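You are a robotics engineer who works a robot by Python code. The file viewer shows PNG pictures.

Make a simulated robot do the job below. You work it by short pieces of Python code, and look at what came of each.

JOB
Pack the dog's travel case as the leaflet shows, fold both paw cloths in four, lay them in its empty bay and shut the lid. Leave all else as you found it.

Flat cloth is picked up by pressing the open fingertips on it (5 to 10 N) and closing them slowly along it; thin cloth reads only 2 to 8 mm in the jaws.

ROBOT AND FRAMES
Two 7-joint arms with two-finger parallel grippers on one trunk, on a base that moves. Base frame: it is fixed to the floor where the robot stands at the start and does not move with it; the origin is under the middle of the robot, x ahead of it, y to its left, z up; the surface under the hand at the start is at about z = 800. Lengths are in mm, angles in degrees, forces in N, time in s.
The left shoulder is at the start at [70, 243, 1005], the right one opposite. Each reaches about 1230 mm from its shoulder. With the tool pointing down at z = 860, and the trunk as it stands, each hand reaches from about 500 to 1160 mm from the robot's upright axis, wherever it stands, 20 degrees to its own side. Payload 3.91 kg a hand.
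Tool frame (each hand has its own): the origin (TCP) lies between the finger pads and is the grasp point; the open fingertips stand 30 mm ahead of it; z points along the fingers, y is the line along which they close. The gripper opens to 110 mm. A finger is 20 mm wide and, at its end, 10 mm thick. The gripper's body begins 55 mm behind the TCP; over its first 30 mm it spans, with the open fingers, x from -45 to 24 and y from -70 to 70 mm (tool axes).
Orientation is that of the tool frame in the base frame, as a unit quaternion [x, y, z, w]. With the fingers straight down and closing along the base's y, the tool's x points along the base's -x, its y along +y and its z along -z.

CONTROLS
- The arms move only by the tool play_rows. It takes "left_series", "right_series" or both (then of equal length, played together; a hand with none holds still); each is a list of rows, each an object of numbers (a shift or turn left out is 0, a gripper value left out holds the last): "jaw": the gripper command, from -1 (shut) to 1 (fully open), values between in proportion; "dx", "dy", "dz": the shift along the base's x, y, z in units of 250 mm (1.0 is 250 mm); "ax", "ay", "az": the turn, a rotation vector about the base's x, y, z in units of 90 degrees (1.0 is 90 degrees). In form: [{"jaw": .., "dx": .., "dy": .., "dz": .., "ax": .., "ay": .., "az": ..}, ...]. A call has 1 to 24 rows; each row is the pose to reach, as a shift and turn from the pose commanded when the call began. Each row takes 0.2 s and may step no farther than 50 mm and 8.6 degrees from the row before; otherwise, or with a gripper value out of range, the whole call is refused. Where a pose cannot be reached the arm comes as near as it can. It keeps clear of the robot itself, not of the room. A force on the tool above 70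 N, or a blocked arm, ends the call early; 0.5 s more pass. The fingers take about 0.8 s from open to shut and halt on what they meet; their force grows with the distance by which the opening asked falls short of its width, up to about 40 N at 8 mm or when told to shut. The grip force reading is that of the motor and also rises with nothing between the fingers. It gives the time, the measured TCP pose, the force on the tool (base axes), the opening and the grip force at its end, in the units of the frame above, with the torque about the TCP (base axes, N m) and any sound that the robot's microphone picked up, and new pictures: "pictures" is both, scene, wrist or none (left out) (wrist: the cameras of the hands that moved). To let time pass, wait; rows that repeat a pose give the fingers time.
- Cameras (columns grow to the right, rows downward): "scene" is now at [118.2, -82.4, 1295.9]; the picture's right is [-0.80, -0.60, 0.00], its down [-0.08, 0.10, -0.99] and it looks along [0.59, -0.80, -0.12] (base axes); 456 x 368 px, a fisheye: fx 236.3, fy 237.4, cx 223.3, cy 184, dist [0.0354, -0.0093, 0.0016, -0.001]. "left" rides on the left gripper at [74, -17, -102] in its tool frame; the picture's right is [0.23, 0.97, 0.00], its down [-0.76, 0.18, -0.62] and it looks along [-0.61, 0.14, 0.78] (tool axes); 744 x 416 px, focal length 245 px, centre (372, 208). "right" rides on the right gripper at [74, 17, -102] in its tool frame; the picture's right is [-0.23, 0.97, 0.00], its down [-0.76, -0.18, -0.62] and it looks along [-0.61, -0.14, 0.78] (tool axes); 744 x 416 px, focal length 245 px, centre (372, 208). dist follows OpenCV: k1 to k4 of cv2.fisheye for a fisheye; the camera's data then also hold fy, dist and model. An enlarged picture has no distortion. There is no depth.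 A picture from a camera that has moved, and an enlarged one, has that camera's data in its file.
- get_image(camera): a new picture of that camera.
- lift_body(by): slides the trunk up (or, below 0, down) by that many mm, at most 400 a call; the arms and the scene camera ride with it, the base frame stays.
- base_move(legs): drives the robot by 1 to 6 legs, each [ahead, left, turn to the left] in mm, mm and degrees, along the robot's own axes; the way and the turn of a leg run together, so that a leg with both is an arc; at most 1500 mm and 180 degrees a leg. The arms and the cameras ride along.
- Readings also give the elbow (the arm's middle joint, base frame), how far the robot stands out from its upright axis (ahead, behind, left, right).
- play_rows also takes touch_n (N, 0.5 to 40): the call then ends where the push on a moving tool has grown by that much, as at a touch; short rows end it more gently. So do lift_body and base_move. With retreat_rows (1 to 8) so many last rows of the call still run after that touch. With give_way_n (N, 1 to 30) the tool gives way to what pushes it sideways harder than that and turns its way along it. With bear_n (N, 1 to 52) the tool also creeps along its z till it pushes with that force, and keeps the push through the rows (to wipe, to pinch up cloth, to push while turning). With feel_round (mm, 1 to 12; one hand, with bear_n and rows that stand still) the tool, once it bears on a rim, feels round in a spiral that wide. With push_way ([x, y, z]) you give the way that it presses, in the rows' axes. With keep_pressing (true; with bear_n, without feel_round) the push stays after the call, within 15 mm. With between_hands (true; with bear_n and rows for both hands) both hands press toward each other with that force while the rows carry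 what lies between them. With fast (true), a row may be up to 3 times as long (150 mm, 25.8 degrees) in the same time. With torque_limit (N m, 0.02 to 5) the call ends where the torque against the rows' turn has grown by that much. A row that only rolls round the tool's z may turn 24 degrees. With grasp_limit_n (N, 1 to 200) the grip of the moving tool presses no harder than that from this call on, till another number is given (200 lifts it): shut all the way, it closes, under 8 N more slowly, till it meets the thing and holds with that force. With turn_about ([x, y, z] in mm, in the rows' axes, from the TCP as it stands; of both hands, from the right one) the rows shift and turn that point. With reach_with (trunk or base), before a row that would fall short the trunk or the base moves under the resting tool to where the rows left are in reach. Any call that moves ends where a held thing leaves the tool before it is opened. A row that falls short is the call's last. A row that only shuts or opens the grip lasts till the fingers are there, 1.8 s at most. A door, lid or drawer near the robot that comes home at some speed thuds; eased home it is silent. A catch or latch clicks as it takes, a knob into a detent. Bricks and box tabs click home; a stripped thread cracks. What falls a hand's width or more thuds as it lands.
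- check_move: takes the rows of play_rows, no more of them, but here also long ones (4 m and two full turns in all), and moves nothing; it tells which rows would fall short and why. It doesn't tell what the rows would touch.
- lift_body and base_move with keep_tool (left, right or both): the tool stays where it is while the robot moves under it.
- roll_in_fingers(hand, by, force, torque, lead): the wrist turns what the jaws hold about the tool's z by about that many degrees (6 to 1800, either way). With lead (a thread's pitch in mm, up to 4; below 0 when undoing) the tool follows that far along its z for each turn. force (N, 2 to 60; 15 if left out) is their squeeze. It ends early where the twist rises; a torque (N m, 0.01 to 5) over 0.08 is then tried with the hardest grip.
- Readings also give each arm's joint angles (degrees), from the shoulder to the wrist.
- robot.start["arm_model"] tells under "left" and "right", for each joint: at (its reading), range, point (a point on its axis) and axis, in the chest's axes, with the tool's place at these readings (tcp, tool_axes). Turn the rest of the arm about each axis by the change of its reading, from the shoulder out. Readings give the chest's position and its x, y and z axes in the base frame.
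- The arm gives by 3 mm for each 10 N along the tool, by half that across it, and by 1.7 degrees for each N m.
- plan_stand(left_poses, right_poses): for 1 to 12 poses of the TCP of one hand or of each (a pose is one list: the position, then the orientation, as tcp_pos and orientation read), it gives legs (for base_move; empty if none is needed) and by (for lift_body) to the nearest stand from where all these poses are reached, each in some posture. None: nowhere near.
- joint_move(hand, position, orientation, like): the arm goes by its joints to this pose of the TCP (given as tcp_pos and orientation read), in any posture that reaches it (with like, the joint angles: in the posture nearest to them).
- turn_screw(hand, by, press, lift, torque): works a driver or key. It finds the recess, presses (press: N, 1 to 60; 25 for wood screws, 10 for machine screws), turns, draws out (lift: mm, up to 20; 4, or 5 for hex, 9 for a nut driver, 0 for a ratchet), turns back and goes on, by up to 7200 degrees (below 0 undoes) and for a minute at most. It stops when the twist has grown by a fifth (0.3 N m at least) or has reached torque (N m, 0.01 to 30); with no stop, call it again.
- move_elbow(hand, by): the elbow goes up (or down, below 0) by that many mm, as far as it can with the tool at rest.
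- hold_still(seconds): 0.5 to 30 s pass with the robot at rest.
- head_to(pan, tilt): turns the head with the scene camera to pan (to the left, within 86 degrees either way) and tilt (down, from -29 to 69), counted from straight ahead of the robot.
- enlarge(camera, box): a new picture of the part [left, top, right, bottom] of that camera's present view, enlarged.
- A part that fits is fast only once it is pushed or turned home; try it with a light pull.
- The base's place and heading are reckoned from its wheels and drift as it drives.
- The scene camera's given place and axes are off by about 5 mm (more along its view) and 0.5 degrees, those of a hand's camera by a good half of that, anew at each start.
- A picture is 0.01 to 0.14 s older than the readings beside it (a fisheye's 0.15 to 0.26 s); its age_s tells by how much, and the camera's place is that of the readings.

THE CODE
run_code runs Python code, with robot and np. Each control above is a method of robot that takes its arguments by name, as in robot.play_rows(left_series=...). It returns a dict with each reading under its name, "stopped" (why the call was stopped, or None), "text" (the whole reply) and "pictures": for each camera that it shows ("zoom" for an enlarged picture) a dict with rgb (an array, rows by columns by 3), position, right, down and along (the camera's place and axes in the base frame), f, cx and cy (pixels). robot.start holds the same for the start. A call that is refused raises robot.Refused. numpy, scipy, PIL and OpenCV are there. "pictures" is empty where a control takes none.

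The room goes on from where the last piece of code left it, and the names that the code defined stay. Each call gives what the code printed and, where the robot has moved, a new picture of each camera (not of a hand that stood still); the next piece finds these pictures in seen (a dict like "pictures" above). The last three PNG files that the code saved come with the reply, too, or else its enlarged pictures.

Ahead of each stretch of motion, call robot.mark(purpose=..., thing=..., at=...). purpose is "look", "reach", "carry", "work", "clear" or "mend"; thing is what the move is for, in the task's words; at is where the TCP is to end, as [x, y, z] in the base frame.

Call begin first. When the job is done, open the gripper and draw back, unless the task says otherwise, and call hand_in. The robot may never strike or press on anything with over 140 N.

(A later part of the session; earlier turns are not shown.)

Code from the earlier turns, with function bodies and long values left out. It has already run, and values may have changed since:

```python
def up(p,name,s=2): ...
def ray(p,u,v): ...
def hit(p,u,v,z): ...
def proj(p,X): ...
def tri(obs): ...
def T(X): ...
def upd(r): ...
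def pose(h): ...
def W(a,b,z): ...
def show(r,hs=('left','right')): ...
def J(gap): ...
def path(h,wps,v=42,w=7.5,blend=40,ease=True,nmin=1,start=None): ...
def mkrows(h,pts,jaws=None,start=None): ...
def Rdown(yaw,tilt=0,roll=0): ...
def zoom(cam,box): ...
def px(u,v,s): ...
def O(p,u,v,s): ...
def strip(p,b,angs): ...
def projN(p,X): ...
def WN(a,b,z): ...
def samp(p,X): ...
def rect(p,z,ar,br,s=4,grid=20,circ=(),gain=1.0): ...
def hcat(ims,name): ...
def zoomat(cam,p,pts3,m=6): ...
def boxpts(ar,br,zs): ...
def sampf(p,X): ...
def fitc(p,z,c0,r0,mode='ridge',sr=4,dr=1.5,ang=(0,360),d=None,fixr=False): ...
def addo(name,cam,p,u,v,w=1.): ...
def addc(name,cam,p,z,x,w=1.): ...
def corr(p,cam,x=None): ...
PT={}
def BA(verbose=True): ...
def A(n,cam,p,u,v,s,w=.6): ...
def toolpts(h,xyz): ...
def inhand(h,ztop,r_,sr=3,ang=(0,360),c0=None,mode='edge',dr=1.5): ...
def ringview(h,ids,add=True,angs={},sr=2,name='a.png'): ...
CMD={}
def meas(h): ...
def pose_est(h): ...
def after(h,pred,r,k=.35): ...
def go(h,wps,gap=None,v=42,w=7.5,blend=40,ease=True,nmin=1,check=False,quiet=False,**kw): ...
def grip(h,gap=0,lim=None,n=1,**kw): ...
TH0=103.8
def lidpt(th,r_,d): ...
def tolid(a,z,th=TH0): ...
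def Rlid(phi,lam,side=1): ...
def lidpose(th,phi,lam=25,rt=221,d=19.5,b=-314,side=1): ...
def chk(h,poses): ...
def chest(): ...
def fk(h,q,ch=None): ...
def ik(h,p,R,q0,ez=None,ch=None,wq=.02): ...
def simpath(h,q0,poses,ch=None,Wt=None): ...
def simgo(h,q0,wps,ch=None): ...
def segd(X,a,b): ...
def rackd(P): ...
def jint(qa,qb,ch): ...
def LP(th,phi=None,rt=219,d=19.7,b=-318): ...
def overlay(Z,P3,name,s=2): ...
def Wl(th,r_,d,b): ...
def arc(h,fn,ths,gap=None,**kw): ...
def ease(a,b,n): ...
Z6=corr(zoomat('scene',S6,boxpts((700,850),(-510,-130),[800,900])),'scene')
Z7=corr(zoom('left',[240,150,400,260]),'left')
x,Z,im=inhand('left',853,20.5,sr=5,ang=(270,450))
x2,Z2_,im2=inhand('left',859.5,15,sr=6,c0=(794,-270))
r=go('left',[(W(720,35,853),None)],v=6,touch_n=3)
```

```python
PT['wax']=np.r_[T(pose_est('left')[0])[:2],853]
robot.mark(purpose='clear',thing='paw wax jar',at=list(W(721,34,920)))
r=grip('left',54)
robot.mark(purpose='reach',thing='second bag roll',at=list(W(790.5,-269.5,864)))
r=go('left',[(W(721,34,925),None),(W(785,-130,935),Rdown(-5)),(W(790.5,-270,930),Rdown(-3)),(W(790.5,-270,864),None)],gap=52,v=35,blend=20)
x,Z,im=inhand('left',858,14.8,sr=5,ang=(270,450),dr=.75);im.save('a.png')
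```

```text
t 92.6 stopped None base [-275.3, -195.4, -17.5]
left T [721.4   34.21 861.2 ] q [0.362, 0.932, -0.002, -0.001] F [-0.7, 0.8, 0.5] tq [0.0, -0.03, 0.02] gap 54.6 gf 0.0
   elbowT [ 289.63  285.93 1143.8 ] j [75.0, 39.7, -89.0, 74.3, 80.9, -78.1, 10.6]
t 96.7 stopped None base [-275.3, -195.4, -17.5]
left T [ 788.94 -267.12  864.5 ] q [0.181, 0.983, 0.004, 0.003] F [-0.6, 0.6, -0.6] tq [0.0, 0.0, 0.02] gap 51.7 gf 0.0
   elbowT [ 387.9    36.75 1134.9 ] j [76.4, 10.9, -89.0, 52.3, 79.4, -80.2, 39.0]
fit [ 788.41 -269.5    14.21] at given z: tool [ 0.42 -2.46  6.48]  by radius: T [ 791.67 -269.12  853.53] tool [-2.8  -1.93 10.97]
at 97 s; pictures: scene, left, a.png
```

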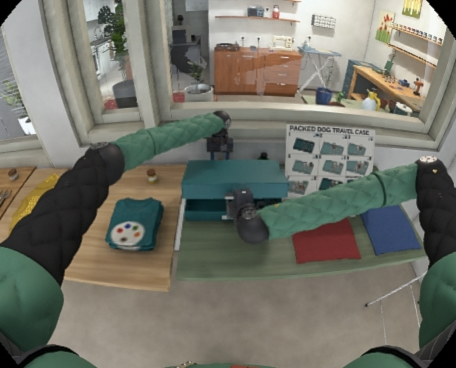

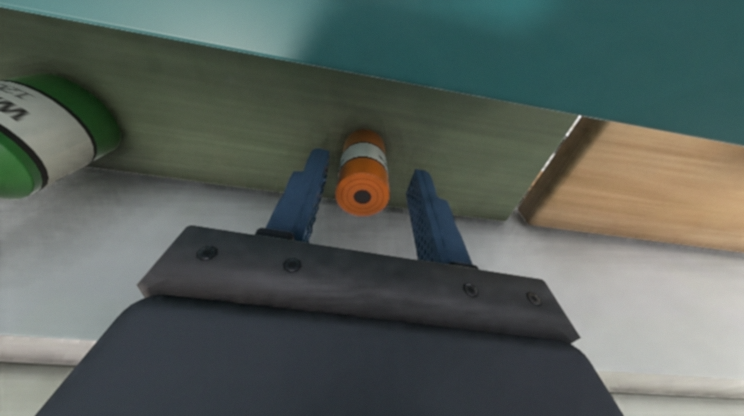

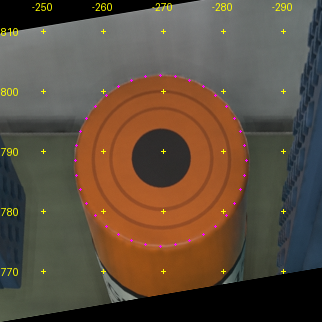

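```python
CMD['left']=(meas('left')[0],pose_est('left')[1])
r=go('left',[(W(789.5,-269.3,864),None)],gap=0,nmin=5,grasp_limit_n=12)
if r['left_grasp_force']<6: r=grip('left',0,12)
assert 26<r['left_finger_gap']<32
robot.mark(purpose='carry',thing='second bag roll (out from behind the lid)',at=list(W(720,-48,864)))
r=go('left',[(W(788,-262,930),None),(W(780,-110,930),Rdown(-12)),(W(720,-48,920),Rdown(-25)),(W(720,-48,877),None)],v=35,blend=25)
r=go('left',[(W(720,-48,857),None)],v=6,touch_n=3)
```

```text
t 99.7 stopped None base [-275.3, -195.4, -17.5]
left T [ 790.74 -269.49  864.6 ] q [0.181, 0.983, 0.003, -0.001] F [0.4, 0.6, 2.8] tq [0.01, 0.05, 0.01] gap 28.9 gf 10.3
   elbowT [ 389.19   32.33 1130.8 ] j [76.2, 10.5, -88.7, 51.8, 79.5, -80.5, 38.7]
t 103.2 stopped None base [-275.3, -195.4, -17.5]
left T [719.55 -50.36 877.8 ] q [0.359, 0.933, -0.001, 0.001] F [0.1, 0.0, 0.2] tq [0.03, 0.0, 0.0] gap 28.9 gf 10.6
   elbowT [ 316.37  248.33 1148.7 ] j [75.7, 34.8, -88.6, 75.6, 79.9, -80.0, 17.0]
t 104.7 stopped stopped in row 4 (left hand): the force on the tool changed by as much as was asked; the commanded pose now lies on the row's line, as far along as the tool got base [-275.3, -195.4, -17.5]
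left T [721.39 -49.57 864.3 ] q [0.359, 0.933, -0.001, 0.001] F [-0.5, -0.7, 0.2] tq [0.02, 0.04, -0.03] gap 28.9 gf 10.6
   elbowT [ 315.96  246.63 1140.2 ] j [74.9, 34.6, -88.5, 74.9, 79.4, -79.4, 16.7]
at 105 s; pictures: scene, left
```

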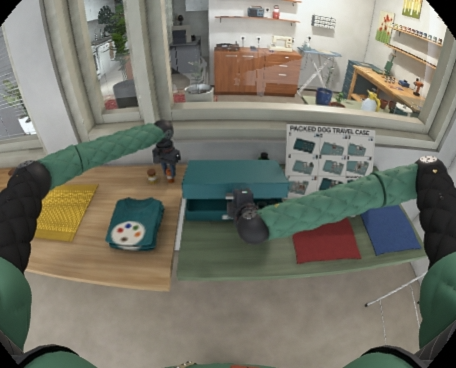

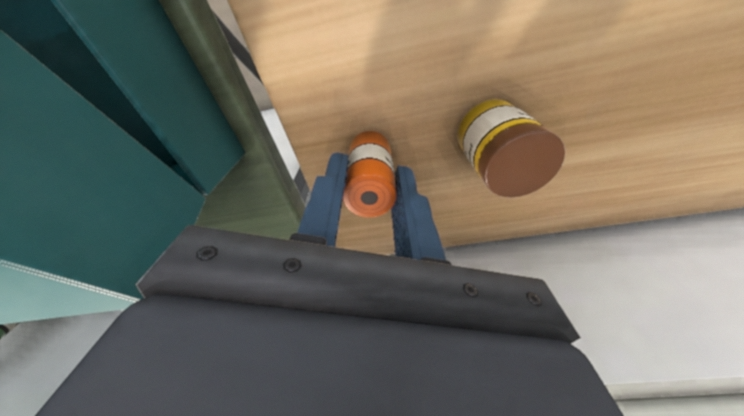

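```python
PT['roll2']=np.r_[T(pose_est('left')[0])[:2],858]
robot.mark(purpose='clear',thing='second bag roll',at=list(W(721,-50,930)))
r=grip('left',46)
Rb=Rdown(-60,15);print(T(Rb.apply([0,0,1])))
wps=[(W(721,-50,940),None),(W(775,-250,985),Rdown(-45,10)),(W(790,-452,965),Rb)]
o=simgo('left',r['left_joint angles'],wps+[(W(792,-463,897),None)])
for q,P,e in o[::6]+[o[-1]]:print(q.round(0),T(P[3]).round(0),T(P[5]).round(0),round(e,1))
c=go('left',wps+[(W(792,-463,897),None)],check=True)
if 'every row' in c['text']:
    robot.mark(purpose='reach',thing='green bottle',at=list(W(792,-463,897)))
    r=go('left',wps,gap=lambda s:46 if s<1 else 56,v=38,blend=30)
    x,Z,im=inhand('left',892,16,sr=7,c0=(792,-463),ang=(205,385));im.save('a.png')
```

```text
t 105.2 stopped None base [-275.3, -195.4, -17.5]
left T [719.92 -50.56 864.9 ] q [0.359, 0.933, -0.002, 0.0] F [0.4, -0.4, 0.2] tq [-0.01, 0.0, -0.02] gap 45.9 gf 0.0
   elbowT [ 314.92  244.94 1136.5 ] j [74.8, 34.5, -88.5, 74.9, 79.4, -79.5, 16.7]
[ 0.13 -0.22 -0.97]
[ 75.  35. -88.  75.  80. -80.  17.] [ 322.  252. 1141.] [ 714.  -46. 1054.] 0.0
[ 80.  30. -86.  75.  82. -83.  13.] [ 350.  215. 1177.] [ 729. -109. 1145.] 0.0
[ 81.  19. -85.  67.  81. -79.   3.] [ 389.  115. 1183.] [ 750. -231. 1168.] 0.0
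[ 81.   5. -84.  54.  81. -75.  -8.] [ 405.  -11. 1174.] [ 761. -362. 1155.] 0.0
[ 77.  -3. -85.  42.  81. -70. -15.] [ 395.  -92. 1140.] [ 767. -420. 1081.] 0.0
[ 77.  -3. -85.  42.  81. -70. -15.] [ 395.  -92. 1140.] [ 767. -420. 1081.] 0.0
15 every row is in reach
t 109.3 stopped None base [-275.3, -195.4, -17.5]
left T [ 789.82 -451.49  966.8 ] q [0.622, 0.773, -0.081, 0.101] F [1.2, 0.4, -0.6] tq [-0.03, 0.01, 0.03] gap 56.1 gf 0.1
   elbowT [ 399.44  -52.73 1165.9 ] j [79.8, 1.5, -83.8, 51.0, 80.8, -73.0, -11.3]
fit [ 797.93 -461.12   15.54] at given z: tool [ 7.22  2.21 75.48]  by radius: T [ 800.04 -463.79  887.46] tool [ 5.14  2.7  80.73]
at 109 s; pictures: scene, left, a.png
```

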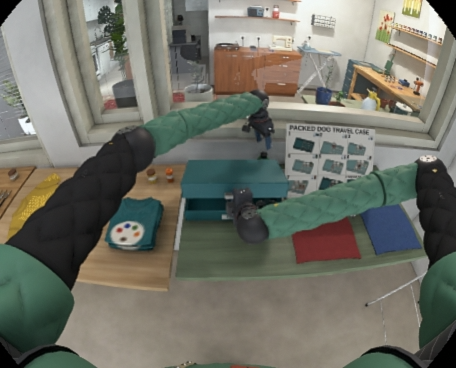

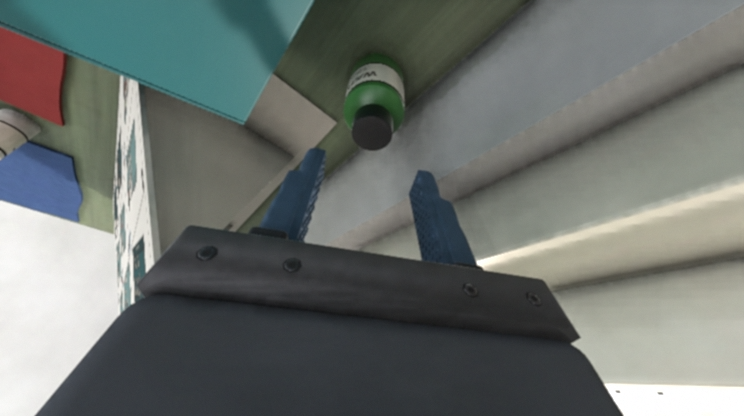

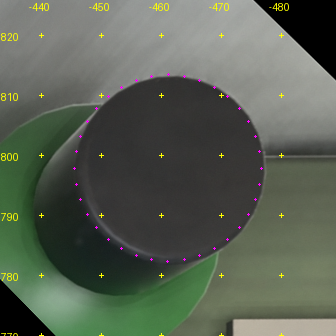

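```python
u,v=projN(Z,W(x[0],x[1]-.3,892))
X,e=tri([(Z,u,v),O(Z6,1101,553,3)]);print(T(X),e);G=T(X)
def cyl(p,c,zs,rs,name,s=2):
    t=np.linspace(0,2*np.pi,28,endpoint=False)
    overlay(p,[W(c[0]+r_*np.cos(k),c[1]+r_*np.sin(k),z) for z,r_ in zip(zs,rs) for k in t],name,s)
Zg=corr(zoom('left',[320,45,430,160]),'left')
cyl(Zg,G,[G[2],G[2]-20,800],[16,16,26],'a.png')
Lc=corr(seen['left'],'left')
print('prop',T(hit(Lc,336,123,802)),T(hit(Lc,275,74,802)),T(hit(Lc,296,157,802)))
```

```text
[ 800.25 -464.84  887.96] [0.9, 0.9]
prop [ 799.15 -532.16  802.  ] [ 723.05 -529.85  802.  ] [ 791.54 -613.38  802.  ]
at 109 s; pictures: a.png
```

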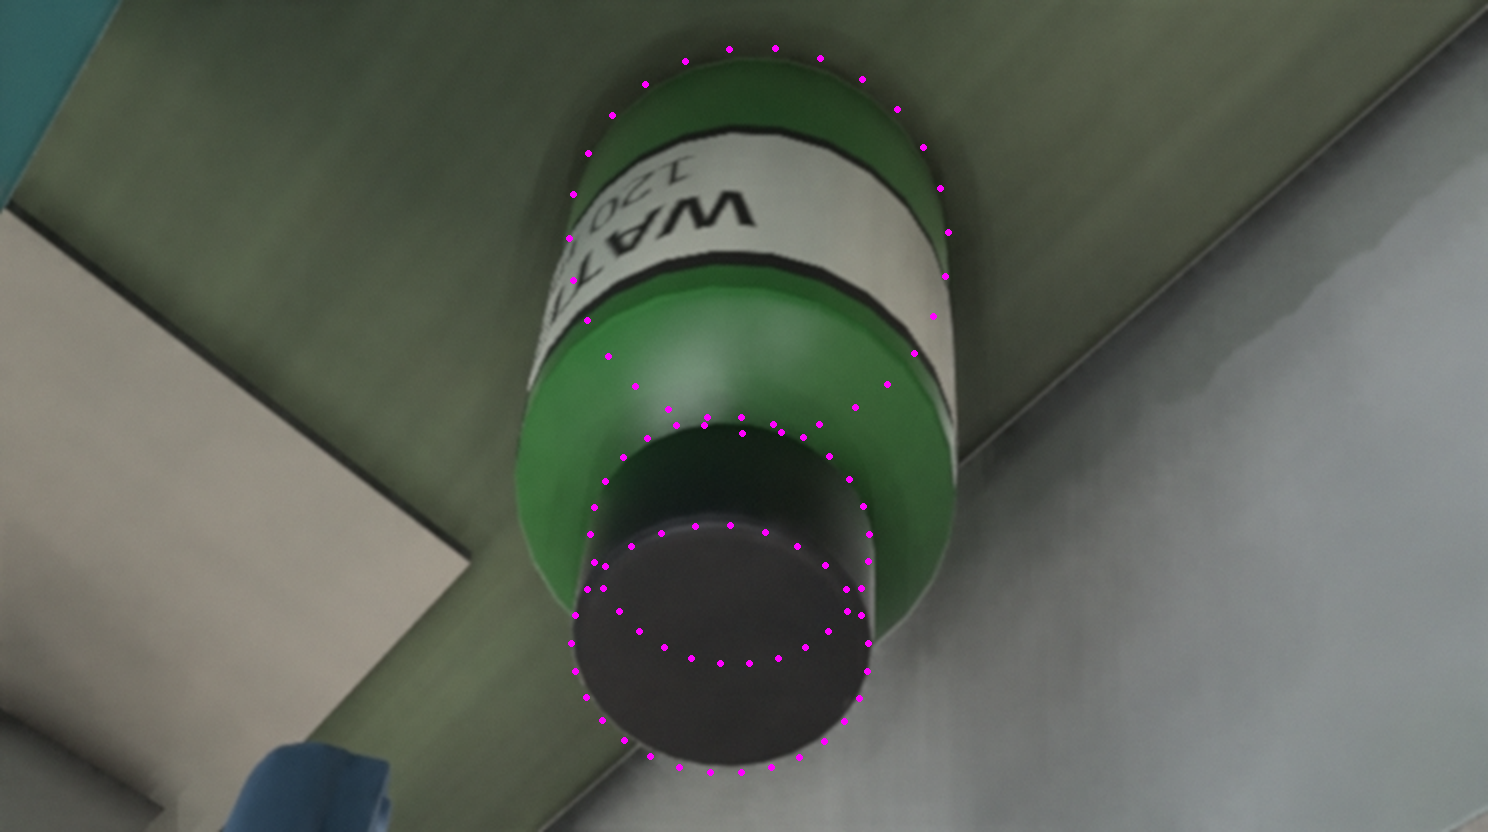

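```python
zt=Rb.apply([0,0,1]);tg=W(800.3,-464.5,880)-21.7*zt
r=go('left',[(tg,Rb)],gap=48,v=18)
assert np.linalg.norm(r['left_wrist_force'])<4
print(T(meas('left')[0]-tg))
r=grip('left',0,25)
assert 28<r['left_finger_gap']<34
def inhand2(h,ztop,r_,c0,**kw):
    x,Z,im=inhand(h,ztop,r_,c0=c0,**kw);p,R=meas(h);return R.inv().apply(W(x[0],x[1],ztop)-p),im
offG,im=inhand2('left',888,15.7,(800.3,-464.5),sr=3,ang=(205,385),dr=.75);im.save('a.png')
robot.mark(purpose='carry',thing='water bottle (out from behind the lid)',at=list(W(650,-10,1030)))
r=go('left',[(W(793,-452,965),None),(W(785,-390,1030),None),(W(765,-140,1040),None),(W(650,-10,1030),None)],v=38,blend=35)
```

```text
t 111.1 stopped None base [-275.3, -195.4, -17.5]
left T [ 796.75 -460.84  900.7 ] q [0.622, 0.772, -0.081, 0.101] F [-0.9, -0.5, 0.2] tq [0.01, 0.03, -0.02] gap 49.8 gf 0.1
   elbowT [ 389.78  -82.61 1135.8 ] j [76.3, -1.9, -84.8, 43.8, 80.0, -69.2, -15.2]
[-0.74 -1.2  -0.26]
t 112.3 stopped None base [-275.3, -195.4, -17.5]
left T [ 796.88 -460.59  901.4 ] q [0.623, 0.772, -0.08, 0.099] F [0.0, -0.2, -0.8] tq [-0.01, 0.01, 0.0] gap 32.2 gf 21.9
   elbowT [ 388.21  -87.62 1138.9 ] j [76.4, -2.0, -84.8, 43.6, 79.9, -69.3, -15.4]
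fit [ 801.19 -463.52   15.11] at given z: tool [-1.14  2.29 14.15]  by radius: T [ 803.8  -466.8   884.37] tool [-4.23  2.94 18.71]
t 116.7 stopped None base [-275.3, -195.4, -17.5]
left T [ 648.05   -9.15 1031.8 ] q [0.623, 0.771, -0.081, 0.101] F [-0.6, -0.4, -2.5] tq [0.01, -0.02, 0.02] gap 32.2 gf 22.2
   elbowT [ 238.25  362.42 1191.9 ] j [78.7, 49.9, -80.1, 95.9, 86.3, -77.2, -15.3]
at 117 s; pictures: scene, left, a.png
```

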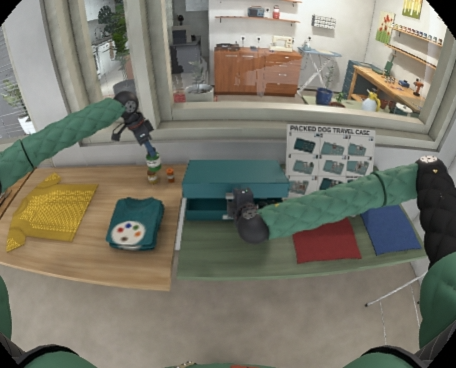

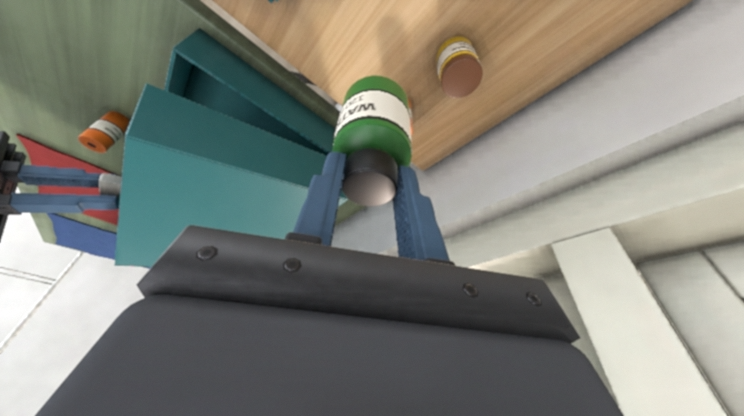

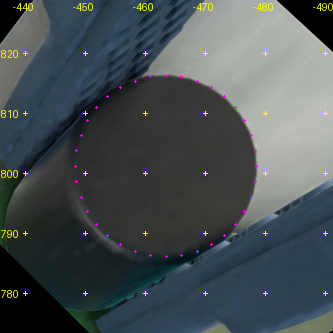

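```python
robot.mark(purpose='work',thing='lid (open it again)',at=list(LP(TH0,rt=218)[0]))
r=arc('right',lambda t:LP(t,rt=218),ease(15,103.6,24),gap=18)
```

```text
t 122.0 stopped None base [-275.3, -195.4, -17.5]
right T [ 781.44 -321.5  1091.9 ] q [-0.582, 0.805, 0.108, 0.029] F [1.1, 0.1, 0.3] tq [-0.02, -0.03, 0.05] gap 17.9 gf 0.9
   elbowT [ 389.77 -651.24 1285.8 ] j [93.5, 18.5, -95.7, 59.1, 107.7, -86.8, -49.7]
at 122 s; pictures: scene, right
```

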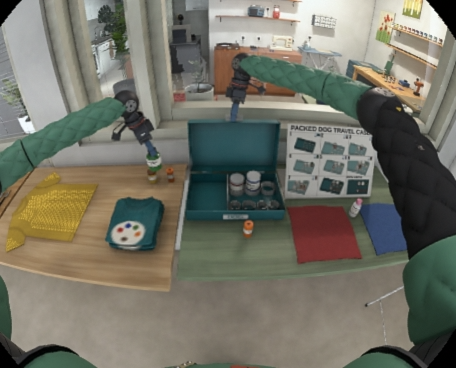

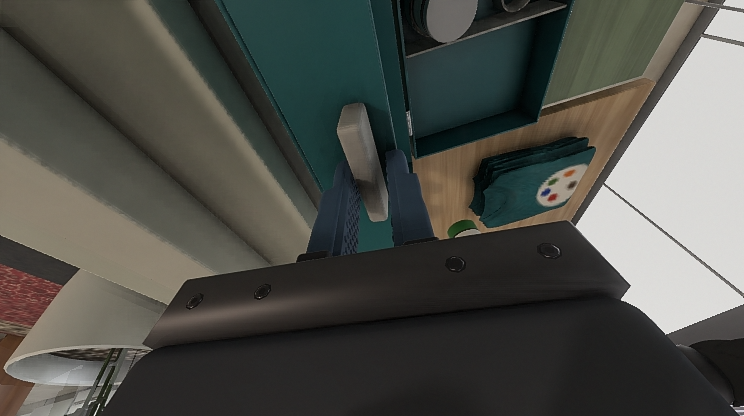

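```python
def go2(wl,wr,gl=None,gr=None,v=42,w=7.5,blend=40,delay=(0,0),nmin=1,**kw):
    sl,sr_=pose_est('left'),pose_est('right')
    n=max(len(path('left',wl,v,w,blend,start=sl))+delay[0],len(path('right',wr,v,w,blend,start=sr_))+delay[1],nmin)
    assert n<=24,n
    pl=[sl+(0,)]*delay[0]+path('left',wl,v,w,blend,nmin=n-delay[0],start=sl);pr=[sr_+(0,)]*delay[1]+path('right',wr,v,w,blend,nmin=n-delay[1],start=sr_)
    r=upd(robot.play_rows(left_series=mkrows('left',pl,gl,start=sl),right_series=mkrows('right',pr,gr,start=sr_),**kw))
    after('left',pl[-1][:2],r);after('right',pr[-1][:2],r);show(r);return r
robot.mark(purpose='clear',thing="lid's tab",at=list(LP(TH0,rt=262)[0]))
r=grip('right',34)
r=go('right',[LP(TH0,rt=268)],v=20)
a,b,z=PT['ring3'];ob=-21.7*Rb.apply([0,0,1]);ob[2]=0
robot.mark(purpose='carry',thing='water bottle',at=list(W(a,b,905)+ob))
ea,eb,ez=PT['eye']
r=go2([(W(590,-230,1020),None),(W(610,-430,1015),None),(W(a,b,1005)+ob,None),(W(a,b,965)+ob,None)],
      [(W(660,-480,1170),Rdown(70)),(W(ea,eb+15,1030),Rdown(40)),(W(ea,eb,960),None)],gr=44,v=40,blend=25,delay=(2,0))
```

```text
t 122.6 stopped None base [-275.3, -195.4, -17.5]
right T [ 781.45 -321.18 1092.5 ] q [-0.582, 0.805, 0.108, 0.029] F [0.1, 0.1, -0.2] tq [0.04, 0.0, -0.01] gap 34.3 gf 0.0
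   elbowT [ 390.78 -653.43 1287.6 ] j [93.5, 18.5, -95.6, 59.1, 107.7, -86.9, -49.6]
t 123.9 stopped None base [-275.3, -195.4, -17.5]
right T [ 795.37 -322.77 1141.2 ] q [-0.582, 0.805, 0.108, 0.029] F [0.5, -0.4, 1.4] tq [-0.01, 0.02, -0.02] gap 34.3 gf 0.1
   elbowT [ 391.42 -637.5  1309.1 ] j [95.6, 17.0, -94.6, 55.4, 108.7, -90.1, -51.2]
t 128.6 stopped None base [-275.3, -195.4, -17.5]
left T [ 652.32 -458.67  963.9 ] q [0.623, 0.771, -0.081, 0.101] F [0.0, -0.1, -1.6] tq [0.01, -0.03, 0.0] gap 32.2 gf 21.9
   elbowT [ 392.93   38.75 1148.9 ] j [77.8, 10.8, -85.6, 78.7, 75.4, -74.5, 7.6]
right T [ 513.11 -812.3   959.2 ] q [-0.197, 0.98, -0.001, 0.0] F [0.3, -0.1, 0.8] tq [-0.01, 0.0, -0.05] gap 44.0 gf 0.0
   elbowT [   67.61 -1018.2   1269.4 ] j [96.7, 71.7, -111.3, 102.3, 88.1, -74.6, -9.7]
at 129 s; pictures: scene, right, left
```

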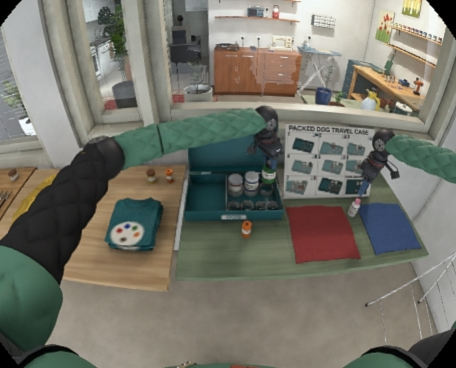

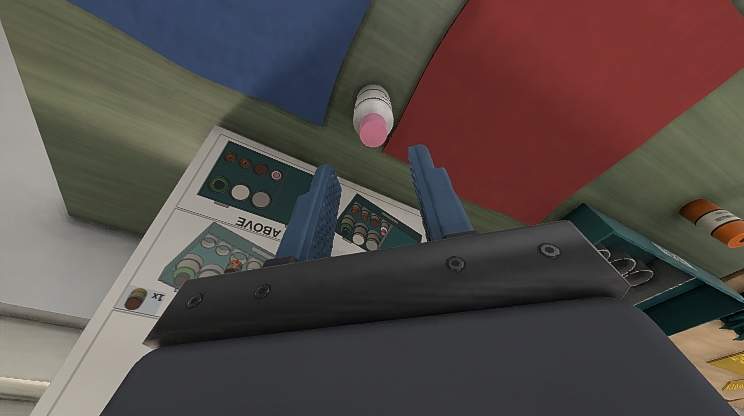

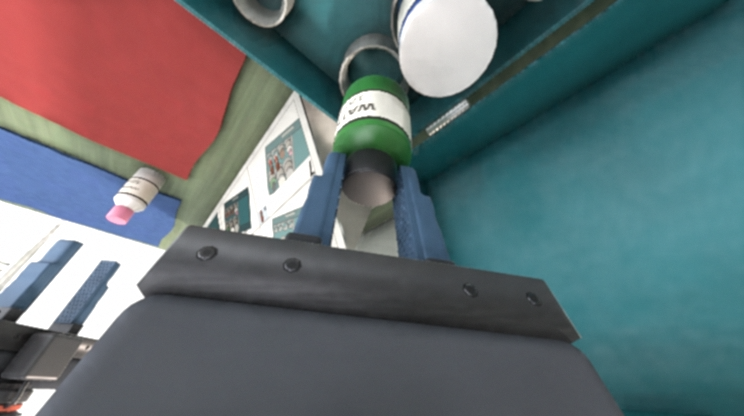

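```python
o=ringview('left',[3],add=False,sr=4,angs={3:(110,240)},name='b.png')
Zg=corr(zoom('left',[315,20,435,175]),'left')
tz=meas('left')[0][2];zb=tz-901.2+800
x=fitc(Zg,zb+1.5,PT['ring3'][:2],26,mode='edge',sr=4,ang=(55,185),fixr=True);print('foot',x,T(meas('left')[0]))
hcat([rect(Zg,zb+1.5,(610,700),(-505,-415),s=6,grid=10,circ=[x],gain=1.4),rect(Zg,826.8,(610,700),(-505,-415),s=6,grid=10,circ=[o[3]],gain=1.4)],'a.png')
S7=corr(robot.get_image(camera='scene')['pictures']['scene'],'scene')
Z7=corr(zoomat('scene',S7,boxpts((610,700),(-510,-380),[800,960])),'scene');up(Z7,'c.png',2)
```

```text
ring 3 [ 653.97 -466.54   30.  ] d [ 0.31 -1.9 ]
foot [ 656.73 -464.72   26.  ] [ 652.32 -458.67  963.9 ]
at 129 s; pictures: b.png, a.png, c.png
```

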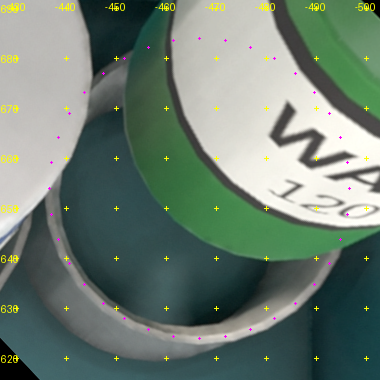

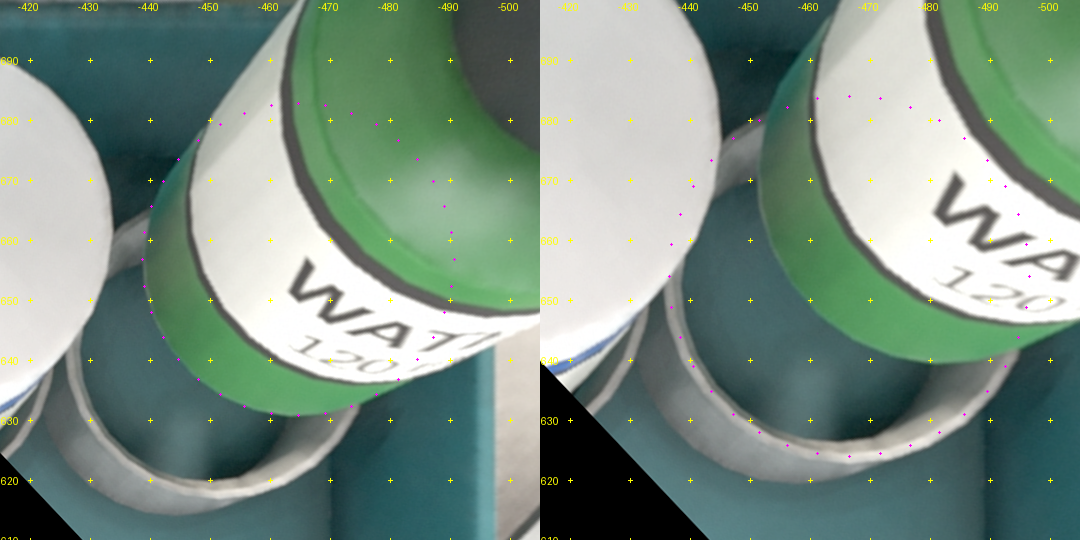

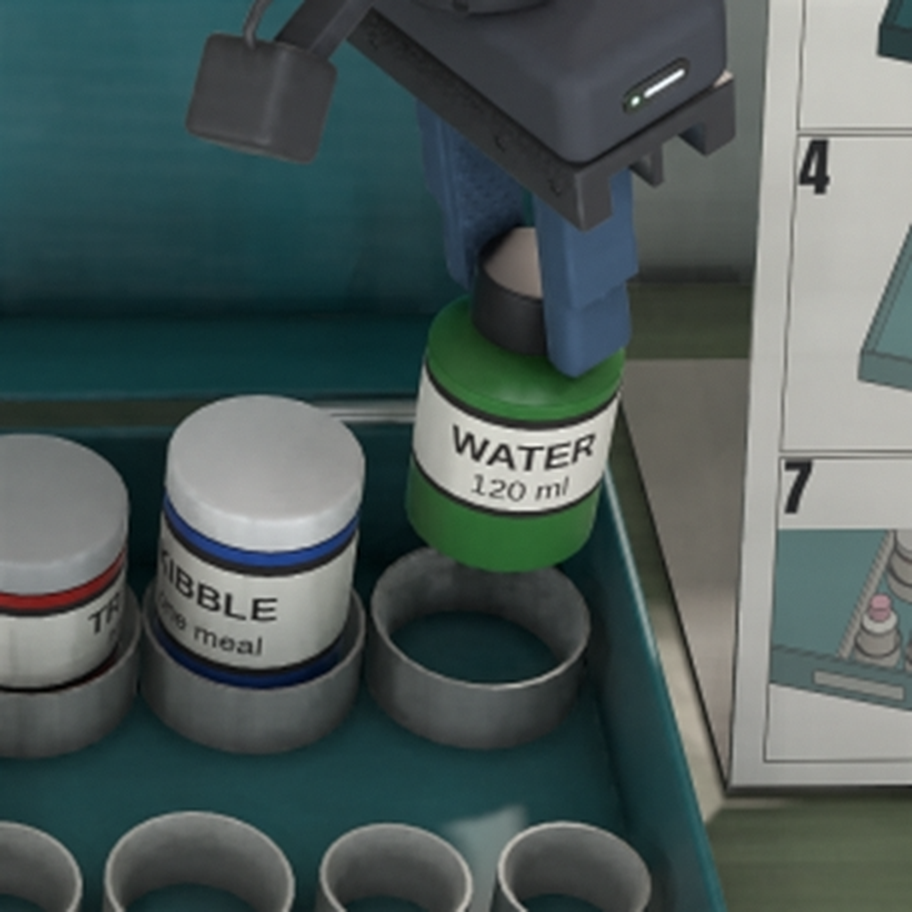

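```python
p,R=pose_est('left');t=T(p)+[-2.5,-1.5,0]
r=go('left',[(W(t[0],t[1],945),None),(W(t[0],t[1],901),None)],v=11,blend=0,touch_n=4)
```

```text
t 131.9 stopped stopped in row 8 (left hand): the force on the tool changed by as much as was asked; the commanded pose now lies on the row's line, as far along as the tool got base [-275.3, -195.4, -17.5]
left T [ 650.23 -460.69  905.3 ] q [0.623, 0.771, -0.081, 0.101] F [-0.1, -0.3, -1.6] tq [0.02, -0.01, 0.01] gap 32.2 gf 21.8
   elbowT [ 385.57   31.5  1119.5 ] j [74.6, 10.2, -87.3, 76.9, 72.9, -71.3, 7.1]
at 132 s; pictures: scene, left
```

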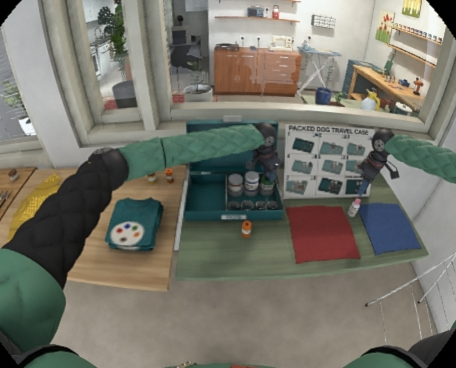

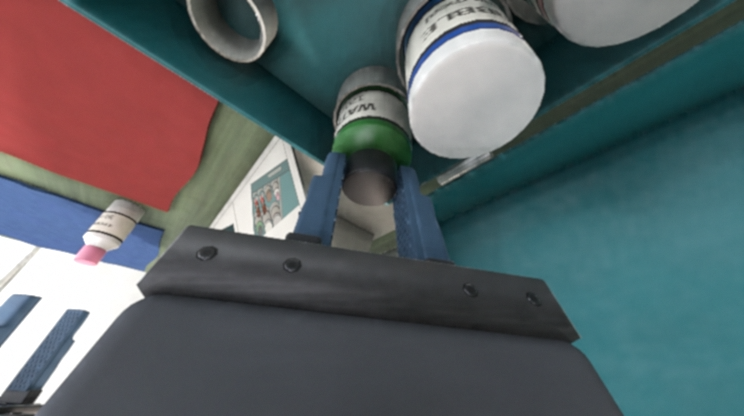

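```python
robot.mark(purpose='clear',thing='water bottle',at=list(W(648,-455,965)))
r=grip('left',44)
t=T(pose_est('left')[0]);wa,wb,_=PT['wax']
robot.mark(purpose='reach',thing='paw wax jar',at=list(W(wa,wb,858)))
r=go('left',[(W(t[0]-3,t[1]+5,965),None),(W(600,-300,1000),None),(W(620,-40,990),Rdown(-55)),(W(wa,wb,925),Rdown(-50))],gap=lambda s:44 if s<1 else 56,v=44,blend=40)
x,Z,im=inhand('right',883,9.8,sr=4,c0=PT['eye'][:2],dr=.75)
u,v=projN(Z,W(x[0],x[1],883))
Ze=corr(zoom('right',[335,75,415,160]),'right')
Lp=seen['left'] if False else None
cyl(Ze,x,[883,865,858,800],[9.8,9.8,17,17],'b.png');im.save('a.png');xe=x
```

```text
t 132.7 stopped None base [-275.3, -195.4, -17.5]
left T [ 649.88 -460.59  905.4 ] q [0.623, 0.772, -0.08, 0.099] F [-0.7, 0.5, 0.6] tq [0.01, -0.05, -0.04] gap 43.9 gf 0.1
   elbowT [ 385.57   31.5  1119.5 ] j [74.6, 10.1, -87.3, 76.8, 72.9, -71.4, 7.0]
t 136.5 stopped None base [-275.3, -195.4, -17.5]
left T [719.48  34.66 924.  ] q [0.556, 0.831, -0.001, 0.003] F [0.0, -0.4, -0.7] tq [-0.02, 0.02, 0.01] gap 56.0 gf 0.0
   elbowT [ 285.14  301.5  1167.7 ] j [77.4, 41.4, -86.2, 77.3, 81.5, -82.6, -14.0]
fit [ 510.29 -812.9    10.56] at given z: tool [ 2.54  0.66 76.4 ]  by radius: T [ 505.71 -815.34  895.79] tool [ 7.62  1.73 63.61]
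at 136 s; pictures: scene, left, b.png, a.png
```

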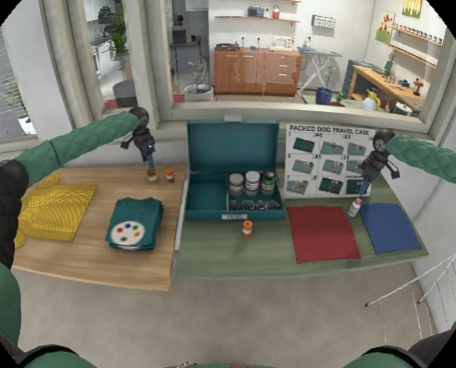

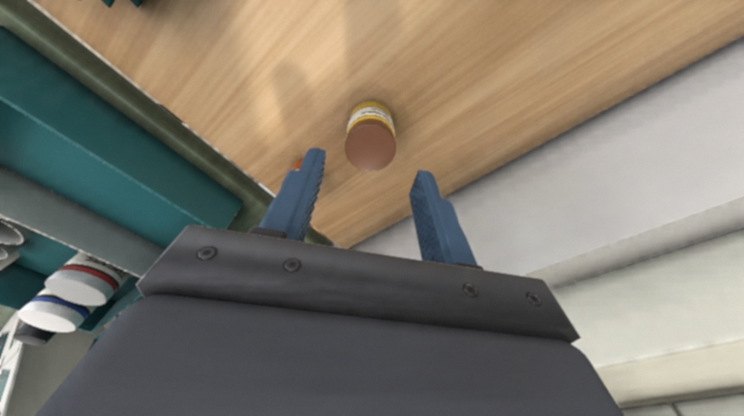

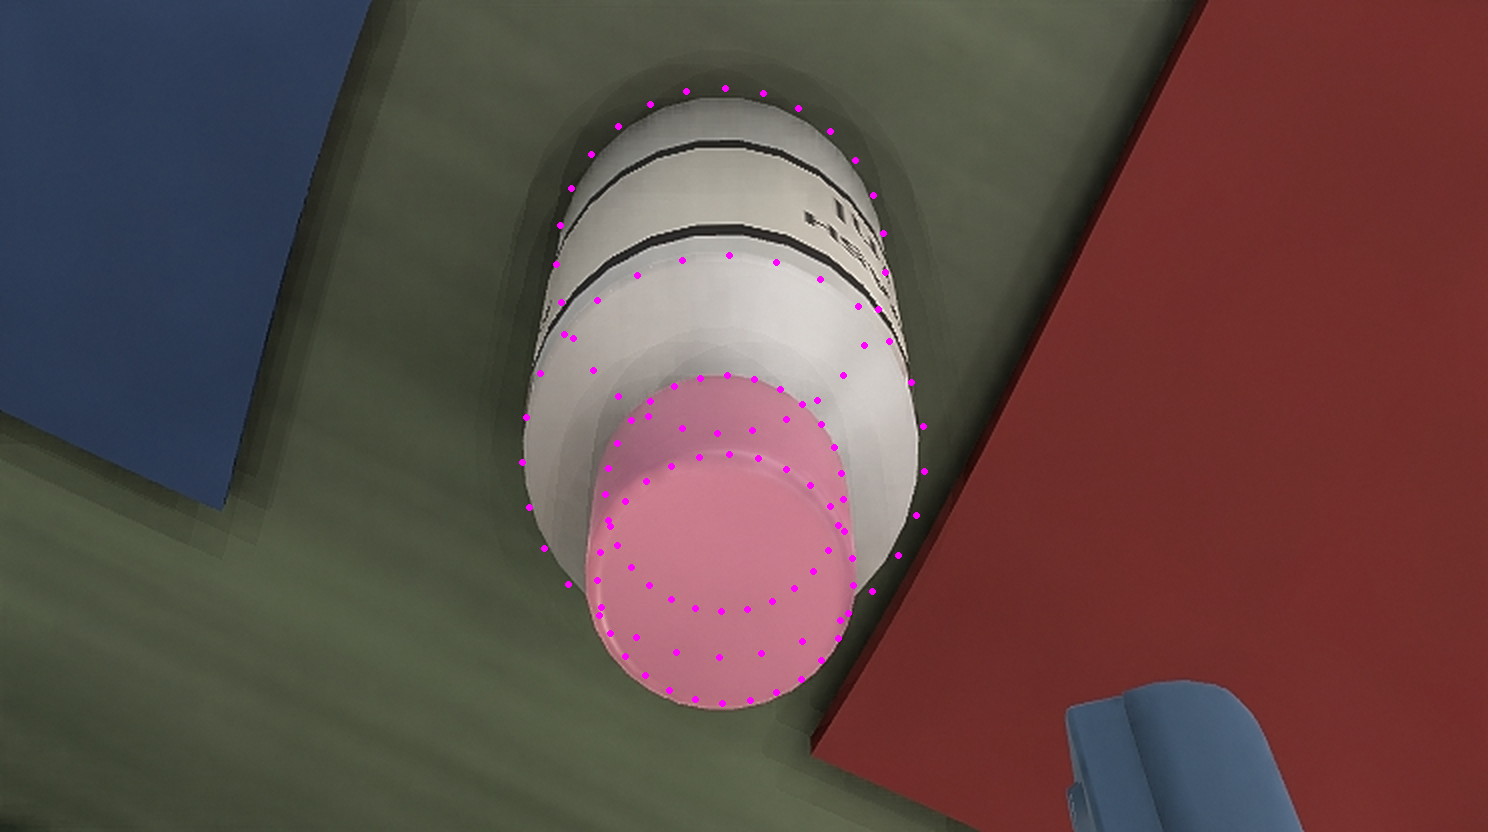

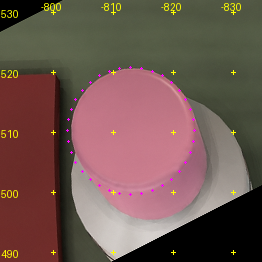

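```python
robot.mark(purpose='reach',thing='eye wash bottle',at=list(W(510.7,-813,897)))
r=go('right',[(W(510.7,-813.2,897),Rdown(40))],gap=38,v=20)
assert np.linalg.norm(r['right_wrist_force'])<4
r=grip('right',0,15)
assert 17<r['right_finger_gap']<23
zg=meas('right')[0][2]
a,b,z=PT['ring4'];a-=1
robot.mark(purpose='carry',thing='eye wash bottle',at=list(W(a,b,901)))
t=T(pose_est('right')[0])
r=go('right',[(W(t[0],t[1]+10,990),None),(W(530,-420,995),Rdown(50)),(W(a,b,990),None),(W(a,b,955),None)],v=42,blend=30)
o=ringview('right',[4],add=False,sr=4,angs={4:(150,310)},name='b.png')
Zg=corr(zoom('right',[325,50,425,160]),'right')
zb=meas('right')[0][2]-zg+800
x=fitc(Zg,zb+1.5,(a,b),17,mode='edge',sr=4,ang=(165,295),fixr=True);print('foot',x,T(meas('right')[0]))
hcat([rect(Zg,zb+1.5,(a-35,a+35),(b-35,b+35),s=7,grid=10,circ=[x],gain=1.4),rect(Zg,826.8,(a-35,a+35),(b-35,b+35),s=7,grid=10,circ=[o[4]],gain=1.4)],'a.png')
```

```text
t 138.3 stopped None base [-275.3, -195.4, -17.5]
right T [ 511.15 -812.39  897.5 ] q [-0.197, 0.98, 0.0, 0.0] F [-0.3, 0.1, -1.2] tq [-0.03, -0.03, -0.02] gap 38.1 gf 0.0
   elbowT [   76.32 -1009.58  1253.8 ] j [91.5, 70.4, -112.3, 100.0, 86.3, -69.0, -10.0]
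t 140.4 stopped None base [-275.3, -195.4, -17.5]
right T [ 509.66 -812.65  898.  ] q [-0.198, 0.98, 0.001, 0.0] F [0.0, 0.0, 0.1] tq [-0.04, 0.03, 0.0] gap 19.8 gf 12.0
   elbowT [   80.96 -1011.68  1254.4 ] j [91.3, 70.5, -112.0, 100.1, 86.4, -69.0, -10.2]
t 145.1 stopped None base [-275.3, -195.4, -17.5]
right T [ 549.32 -324.22  956.5 ] q [-0.278, 0.96, 0.0, 0.002] F [-0.6, 0.5, -0.3] tq [-0.01, -0.02, -0.01] gap 19.8 gf 12.6
   elbowT [ 344.74 -767.14 1272.7 ] j [92.9, 31.5, -107.1, 102.8, 88.2, -73.8, 21.2]
ring 4 [ 549.61 -324.44   21.  ] d [-1.58 -1.02]
foot [ 548.31 -324.33   17.  ] [ 549.32 -324.22  956.5 ]
at 145 s; pictures: scene, right, b.png, a.png
```

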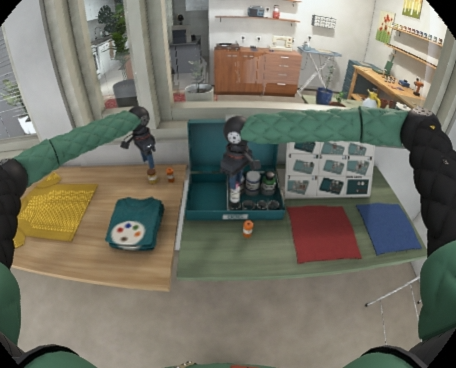

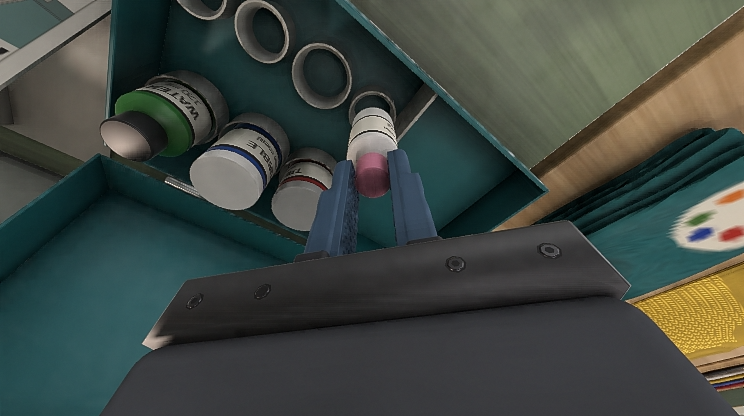

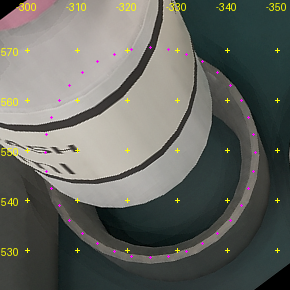

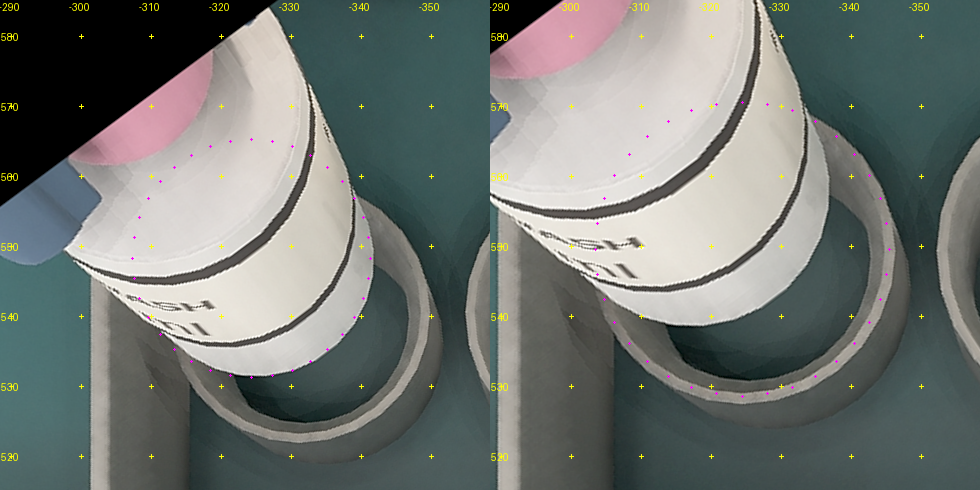

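```python
t=T(pose_est('right')[0])+[1.2,0,0]
r=go('right',[(W(t[0],t[1],940),None),(W(t[0],t[1],zg+.5),None)],v=11,blend=0,touch_n=3)
dz=meas('right')[0][2]-zg;print('dz',dz)
assert dz<8
robot.mark(purpose='clear',thing='eye wash bottle',at=list(W(t[0],t[1],945)))
r=grip('right',34)
a,b,z=PT['roll1'];a-=1
robot.mark(purpose='reach',thing='bag roll',at=list(W(a,b,864)))
r=go('right',[(W(t[0],t[1],945),None),(W(a+10,b+3,945),Rdown(72)),(W(a,b,925),Rdown(78))],gap=lambda s:34 if s<1 else 48,v=30,blend=20)
x,Z,im=inhand('right',858,14.5,sr=4,c0=(a,b),dr=.75)
x2,Z2_,im2=inhand('left',853,19.6,sr=4,c0=PT['wax'][:2],ang=(220,400),dr=.75)
hcat([im,im2],'a.png')
```

```text
t 148.2 stopped stopped in row 7 (right hand): the force on the tool changed by as much as was asked; the commanded pose now lies on the row's line, as far along as the tool got base [-275.3, -195.4, -17.5]
right T [ 550.45 -324.49  901.6 ] q [-0.278, 0.96, 0.0, 0.002] F [-0.4, -0.1, 0.5] tq [-0.01, -0.02, -0.06] gap 19.8 gf 11.7
   elbowT [ 347.7  -759.91 1239.1 ] j [89.3, 30.6, -108.6, 100.8, 84.9, -71.1, 21.2]
dz 3.6000000000000227
t 148.8 stopped None base [-275.3, -195.4, -17.5]
right T [ 550.99 -324.53  901.9 ] q [-0.278, 0.96, 0.0, 0.001] F [0.7, -0.8, -0.2] tq [0.0, 0.0, -0.02] gap 34.1 gf 0.1
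   elbowT [ 347.7  -759.91 1239.1 ] j [89.3, 30.6, -108.6, 100.7, 85.1, -71.2, 21.1]
t 151.5 stopped None base [-275.3, -195.4, -17.5]
right T [ 433.22 -363.03  924.  ] q [-0.504, 0.864, -0.002, 0.0] F [-0.4, 0.1, -0.4] tq [-0.01, 0.0, 0.02] gap 48.0 gf 0.1
   elbowT [ 309.45 -824.82 1261.5 ] j [91.4, 38.5, -110.7, 118.2, 80.5, -72.0, 2.9]
fit [ 433.45 -363.96   14.77] at given z: tool [ 0.73 -0.19 66.  ]  by radius: T [ 432.88 -365.18  860.99] tool [ 2.05  0.1  63.01]
fit [723.32  34.14  19.6 ] at given z: tool [-2.88  1.76 71.61]  by radius: T [723.31  34.14 853.02] tool [-2.87  1.76 71.59]
at 152 s; pictures: scene, right, a.png
```

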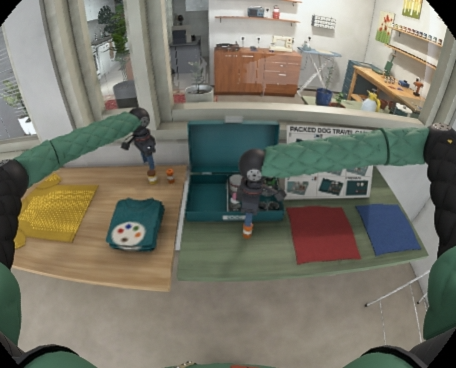

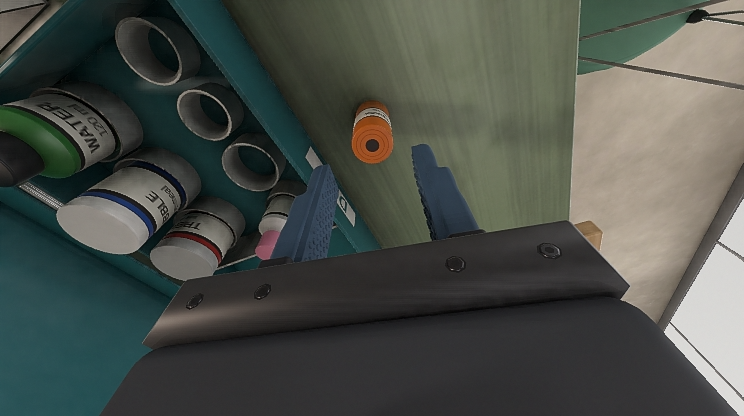

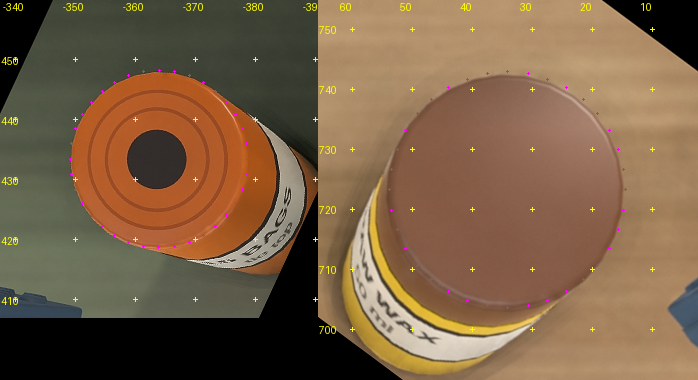

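```python
def grip2(gl,gr,lim=None,n=1,**kw):
    if lim is not None: kw['grasp_limit_n']=lim
    sl,sr_=pose_est('left'),pose_est('right')
    r=upd(robot.play_rows(left_series=[dict(jaw=J(gl))]*n,right_series=[dict(jaw=J(gr))]*n,**kw));after('left',sl,r);after('right',sr_,r);show(r);return r
robot.mark(purpose='reach',thing='paw wax jar and bag roll',at=list(W(723,34,860)))
r=go2([(W(722.7,34.1,860),Rdown(-50))],[(W(433.4,-363.8,865),Rdown(78))],gl=54,gr=44,v=20)
assert max(np.linalg.norm(r['left_wrist_force']),np.linalg.norm(r['right_wrist_force']))<4
r=grip2(0,0,15)
assert 37<r['left_finger_gap']<42 and 27<r['right_finger_gap']<32
zgl,zgr=meas('left')[0][2],meas('right')[0][2]
a,b,z=PT['ring5']
robot.mark(purpose='carry',thing='paw wax jar',at=list(W(a,b,864)))
r=go2([(W(715,30,965),None),(W(600,-90,975),Rdown(-60)),(W(a,b+30,975),Rdown(-78)),(W(a,b,965),None),(W(a,b,925),None)],
      [(W(433,-368,950),None),(W(470,-680,965),None)],v=42,blend=25)
def footring(h,i,rad,zg,yaw):
    a,b,z=PT['ring%d'%i];ca=180+yaw
    o=ringview(h,[i],add=False,sr=4,angs={i:(ca-75,ca+75)},name='b.png')
    Zg=corr(zoom(h,[320,55,425,170]),h);zb=meas(h)[0][2]-zg+800
    x=fitc(Zg,zb+1.5,T(meas(h)[0])[:2],rad,mode='edge',sr=3,ang=(ca-60,ca+60),fixr=True);print('foot',x,T(meas(h)[0]),'need',o[i][:2]-x[:2])
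    hcat([rect(Zg,zb+1.5,(a-35,a+35),(b-35,b+35),s=7,grid=10,circ=[x],gain=1.4),rect(Zg,826.8,(a-35,a+35),(b-35,b+35),s=7,grid=10,circ=[o[i]],gain=1.4)],'b.png')
    return o[i][:2]-x[:2]
need=footring('left',5,20,zgl,-78)
```

```text
t 153.6 stopped None base [-275.3, -195.4, -17.5]
left T [720.45  31.92 860.2 ] q [0.554, 0.833, -0.002, 0.002] F [0.2, -0.2, 0.0] tq [0.0, 0.0, 0.0] gap 54.1 gf 0.2
   elbowT [ 288.5   284.52 1136.4 ] j [74.0, 39.6, -87.6, 74.2, 80.0, -78.4, -14.3]
right T [ 434.31 -363.84  863.8 ] q [-0.506, 0.863, -0.001, -0.001] F [0.1, -0.4, -0.2] tq [0.01, -0.02, 0.0] gap 44.3 gf 0.1
   elbowT [ 316.61 -812.29 1231.9 ] j [88.1, 37.1, -113.5, 115.6, 76.7, -68.6, 3.2]
t 155.9 stopped None base [-275.3, -195.4, -17.5]
left T [720.03  31.89 860.1 ] q [0.554, 0.833, -0.002, 0.0] F [0.5, -0.2, -0.6] tq [-0.02, -0.01, 0.0] gap 39.2 gf 12.3
   elbowT [ 288.5   284.52 1136.4 ] j [74.0, 39.6, -87.6, 74.2, 80.0, -78.7, -14.4]
right T [ 432.22 -362.19  864.9 ] q [-0.506, 0.862, -0.001, -0.002] F [-0.6, 0.1, 1.5] tq [0.02, 0.04, -0.02] gap 28.8 gf 11.7
   elbowT [ 316.61 -812.29 1231.9 ] j [88.1, 37.0, -113.4, 115.6, 76.8, -68.8, 3.1]
t 160.8 stopped None base [-275.3, -195.4, -17.5]
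left T [ 552.11 -376.29  926.2 ] q [0.738, 0.675, 0.0, -0.001] F [0.6, 0.6, -0.4] tq [-0.01, 0.01, -0.01] gap 39.2 gf 12.0
   elbowT [ 376.26   98.61 1146.  ] j [77.3, 17.7, -90.4, 92.4, 77.3, -86.0, -2.4]
right T [ 471.48 -680.94  965.7 ] q [-0.506, 0.862, -0.001, 0.0] F [0.1, -0.2, 0.1] tq [0.02, -0.01, -0.01] gap 28.8 gf 11.5
   elbowT [  103.52 -1001.42  1278.5 ] j [97.4, 67.5, -112.3, 114.3, 85.4, -74.4, -31.5]
ring 5 [ 551.   -377.26   24.  ] d [-0.38 -1.13]
foot [ 552.01 -375.89   20.  ] [ 552.11 -376.29  926.2 ] need [-1.01 -1.37]
at 161 s; pictures: scene, right, left, b.png
```

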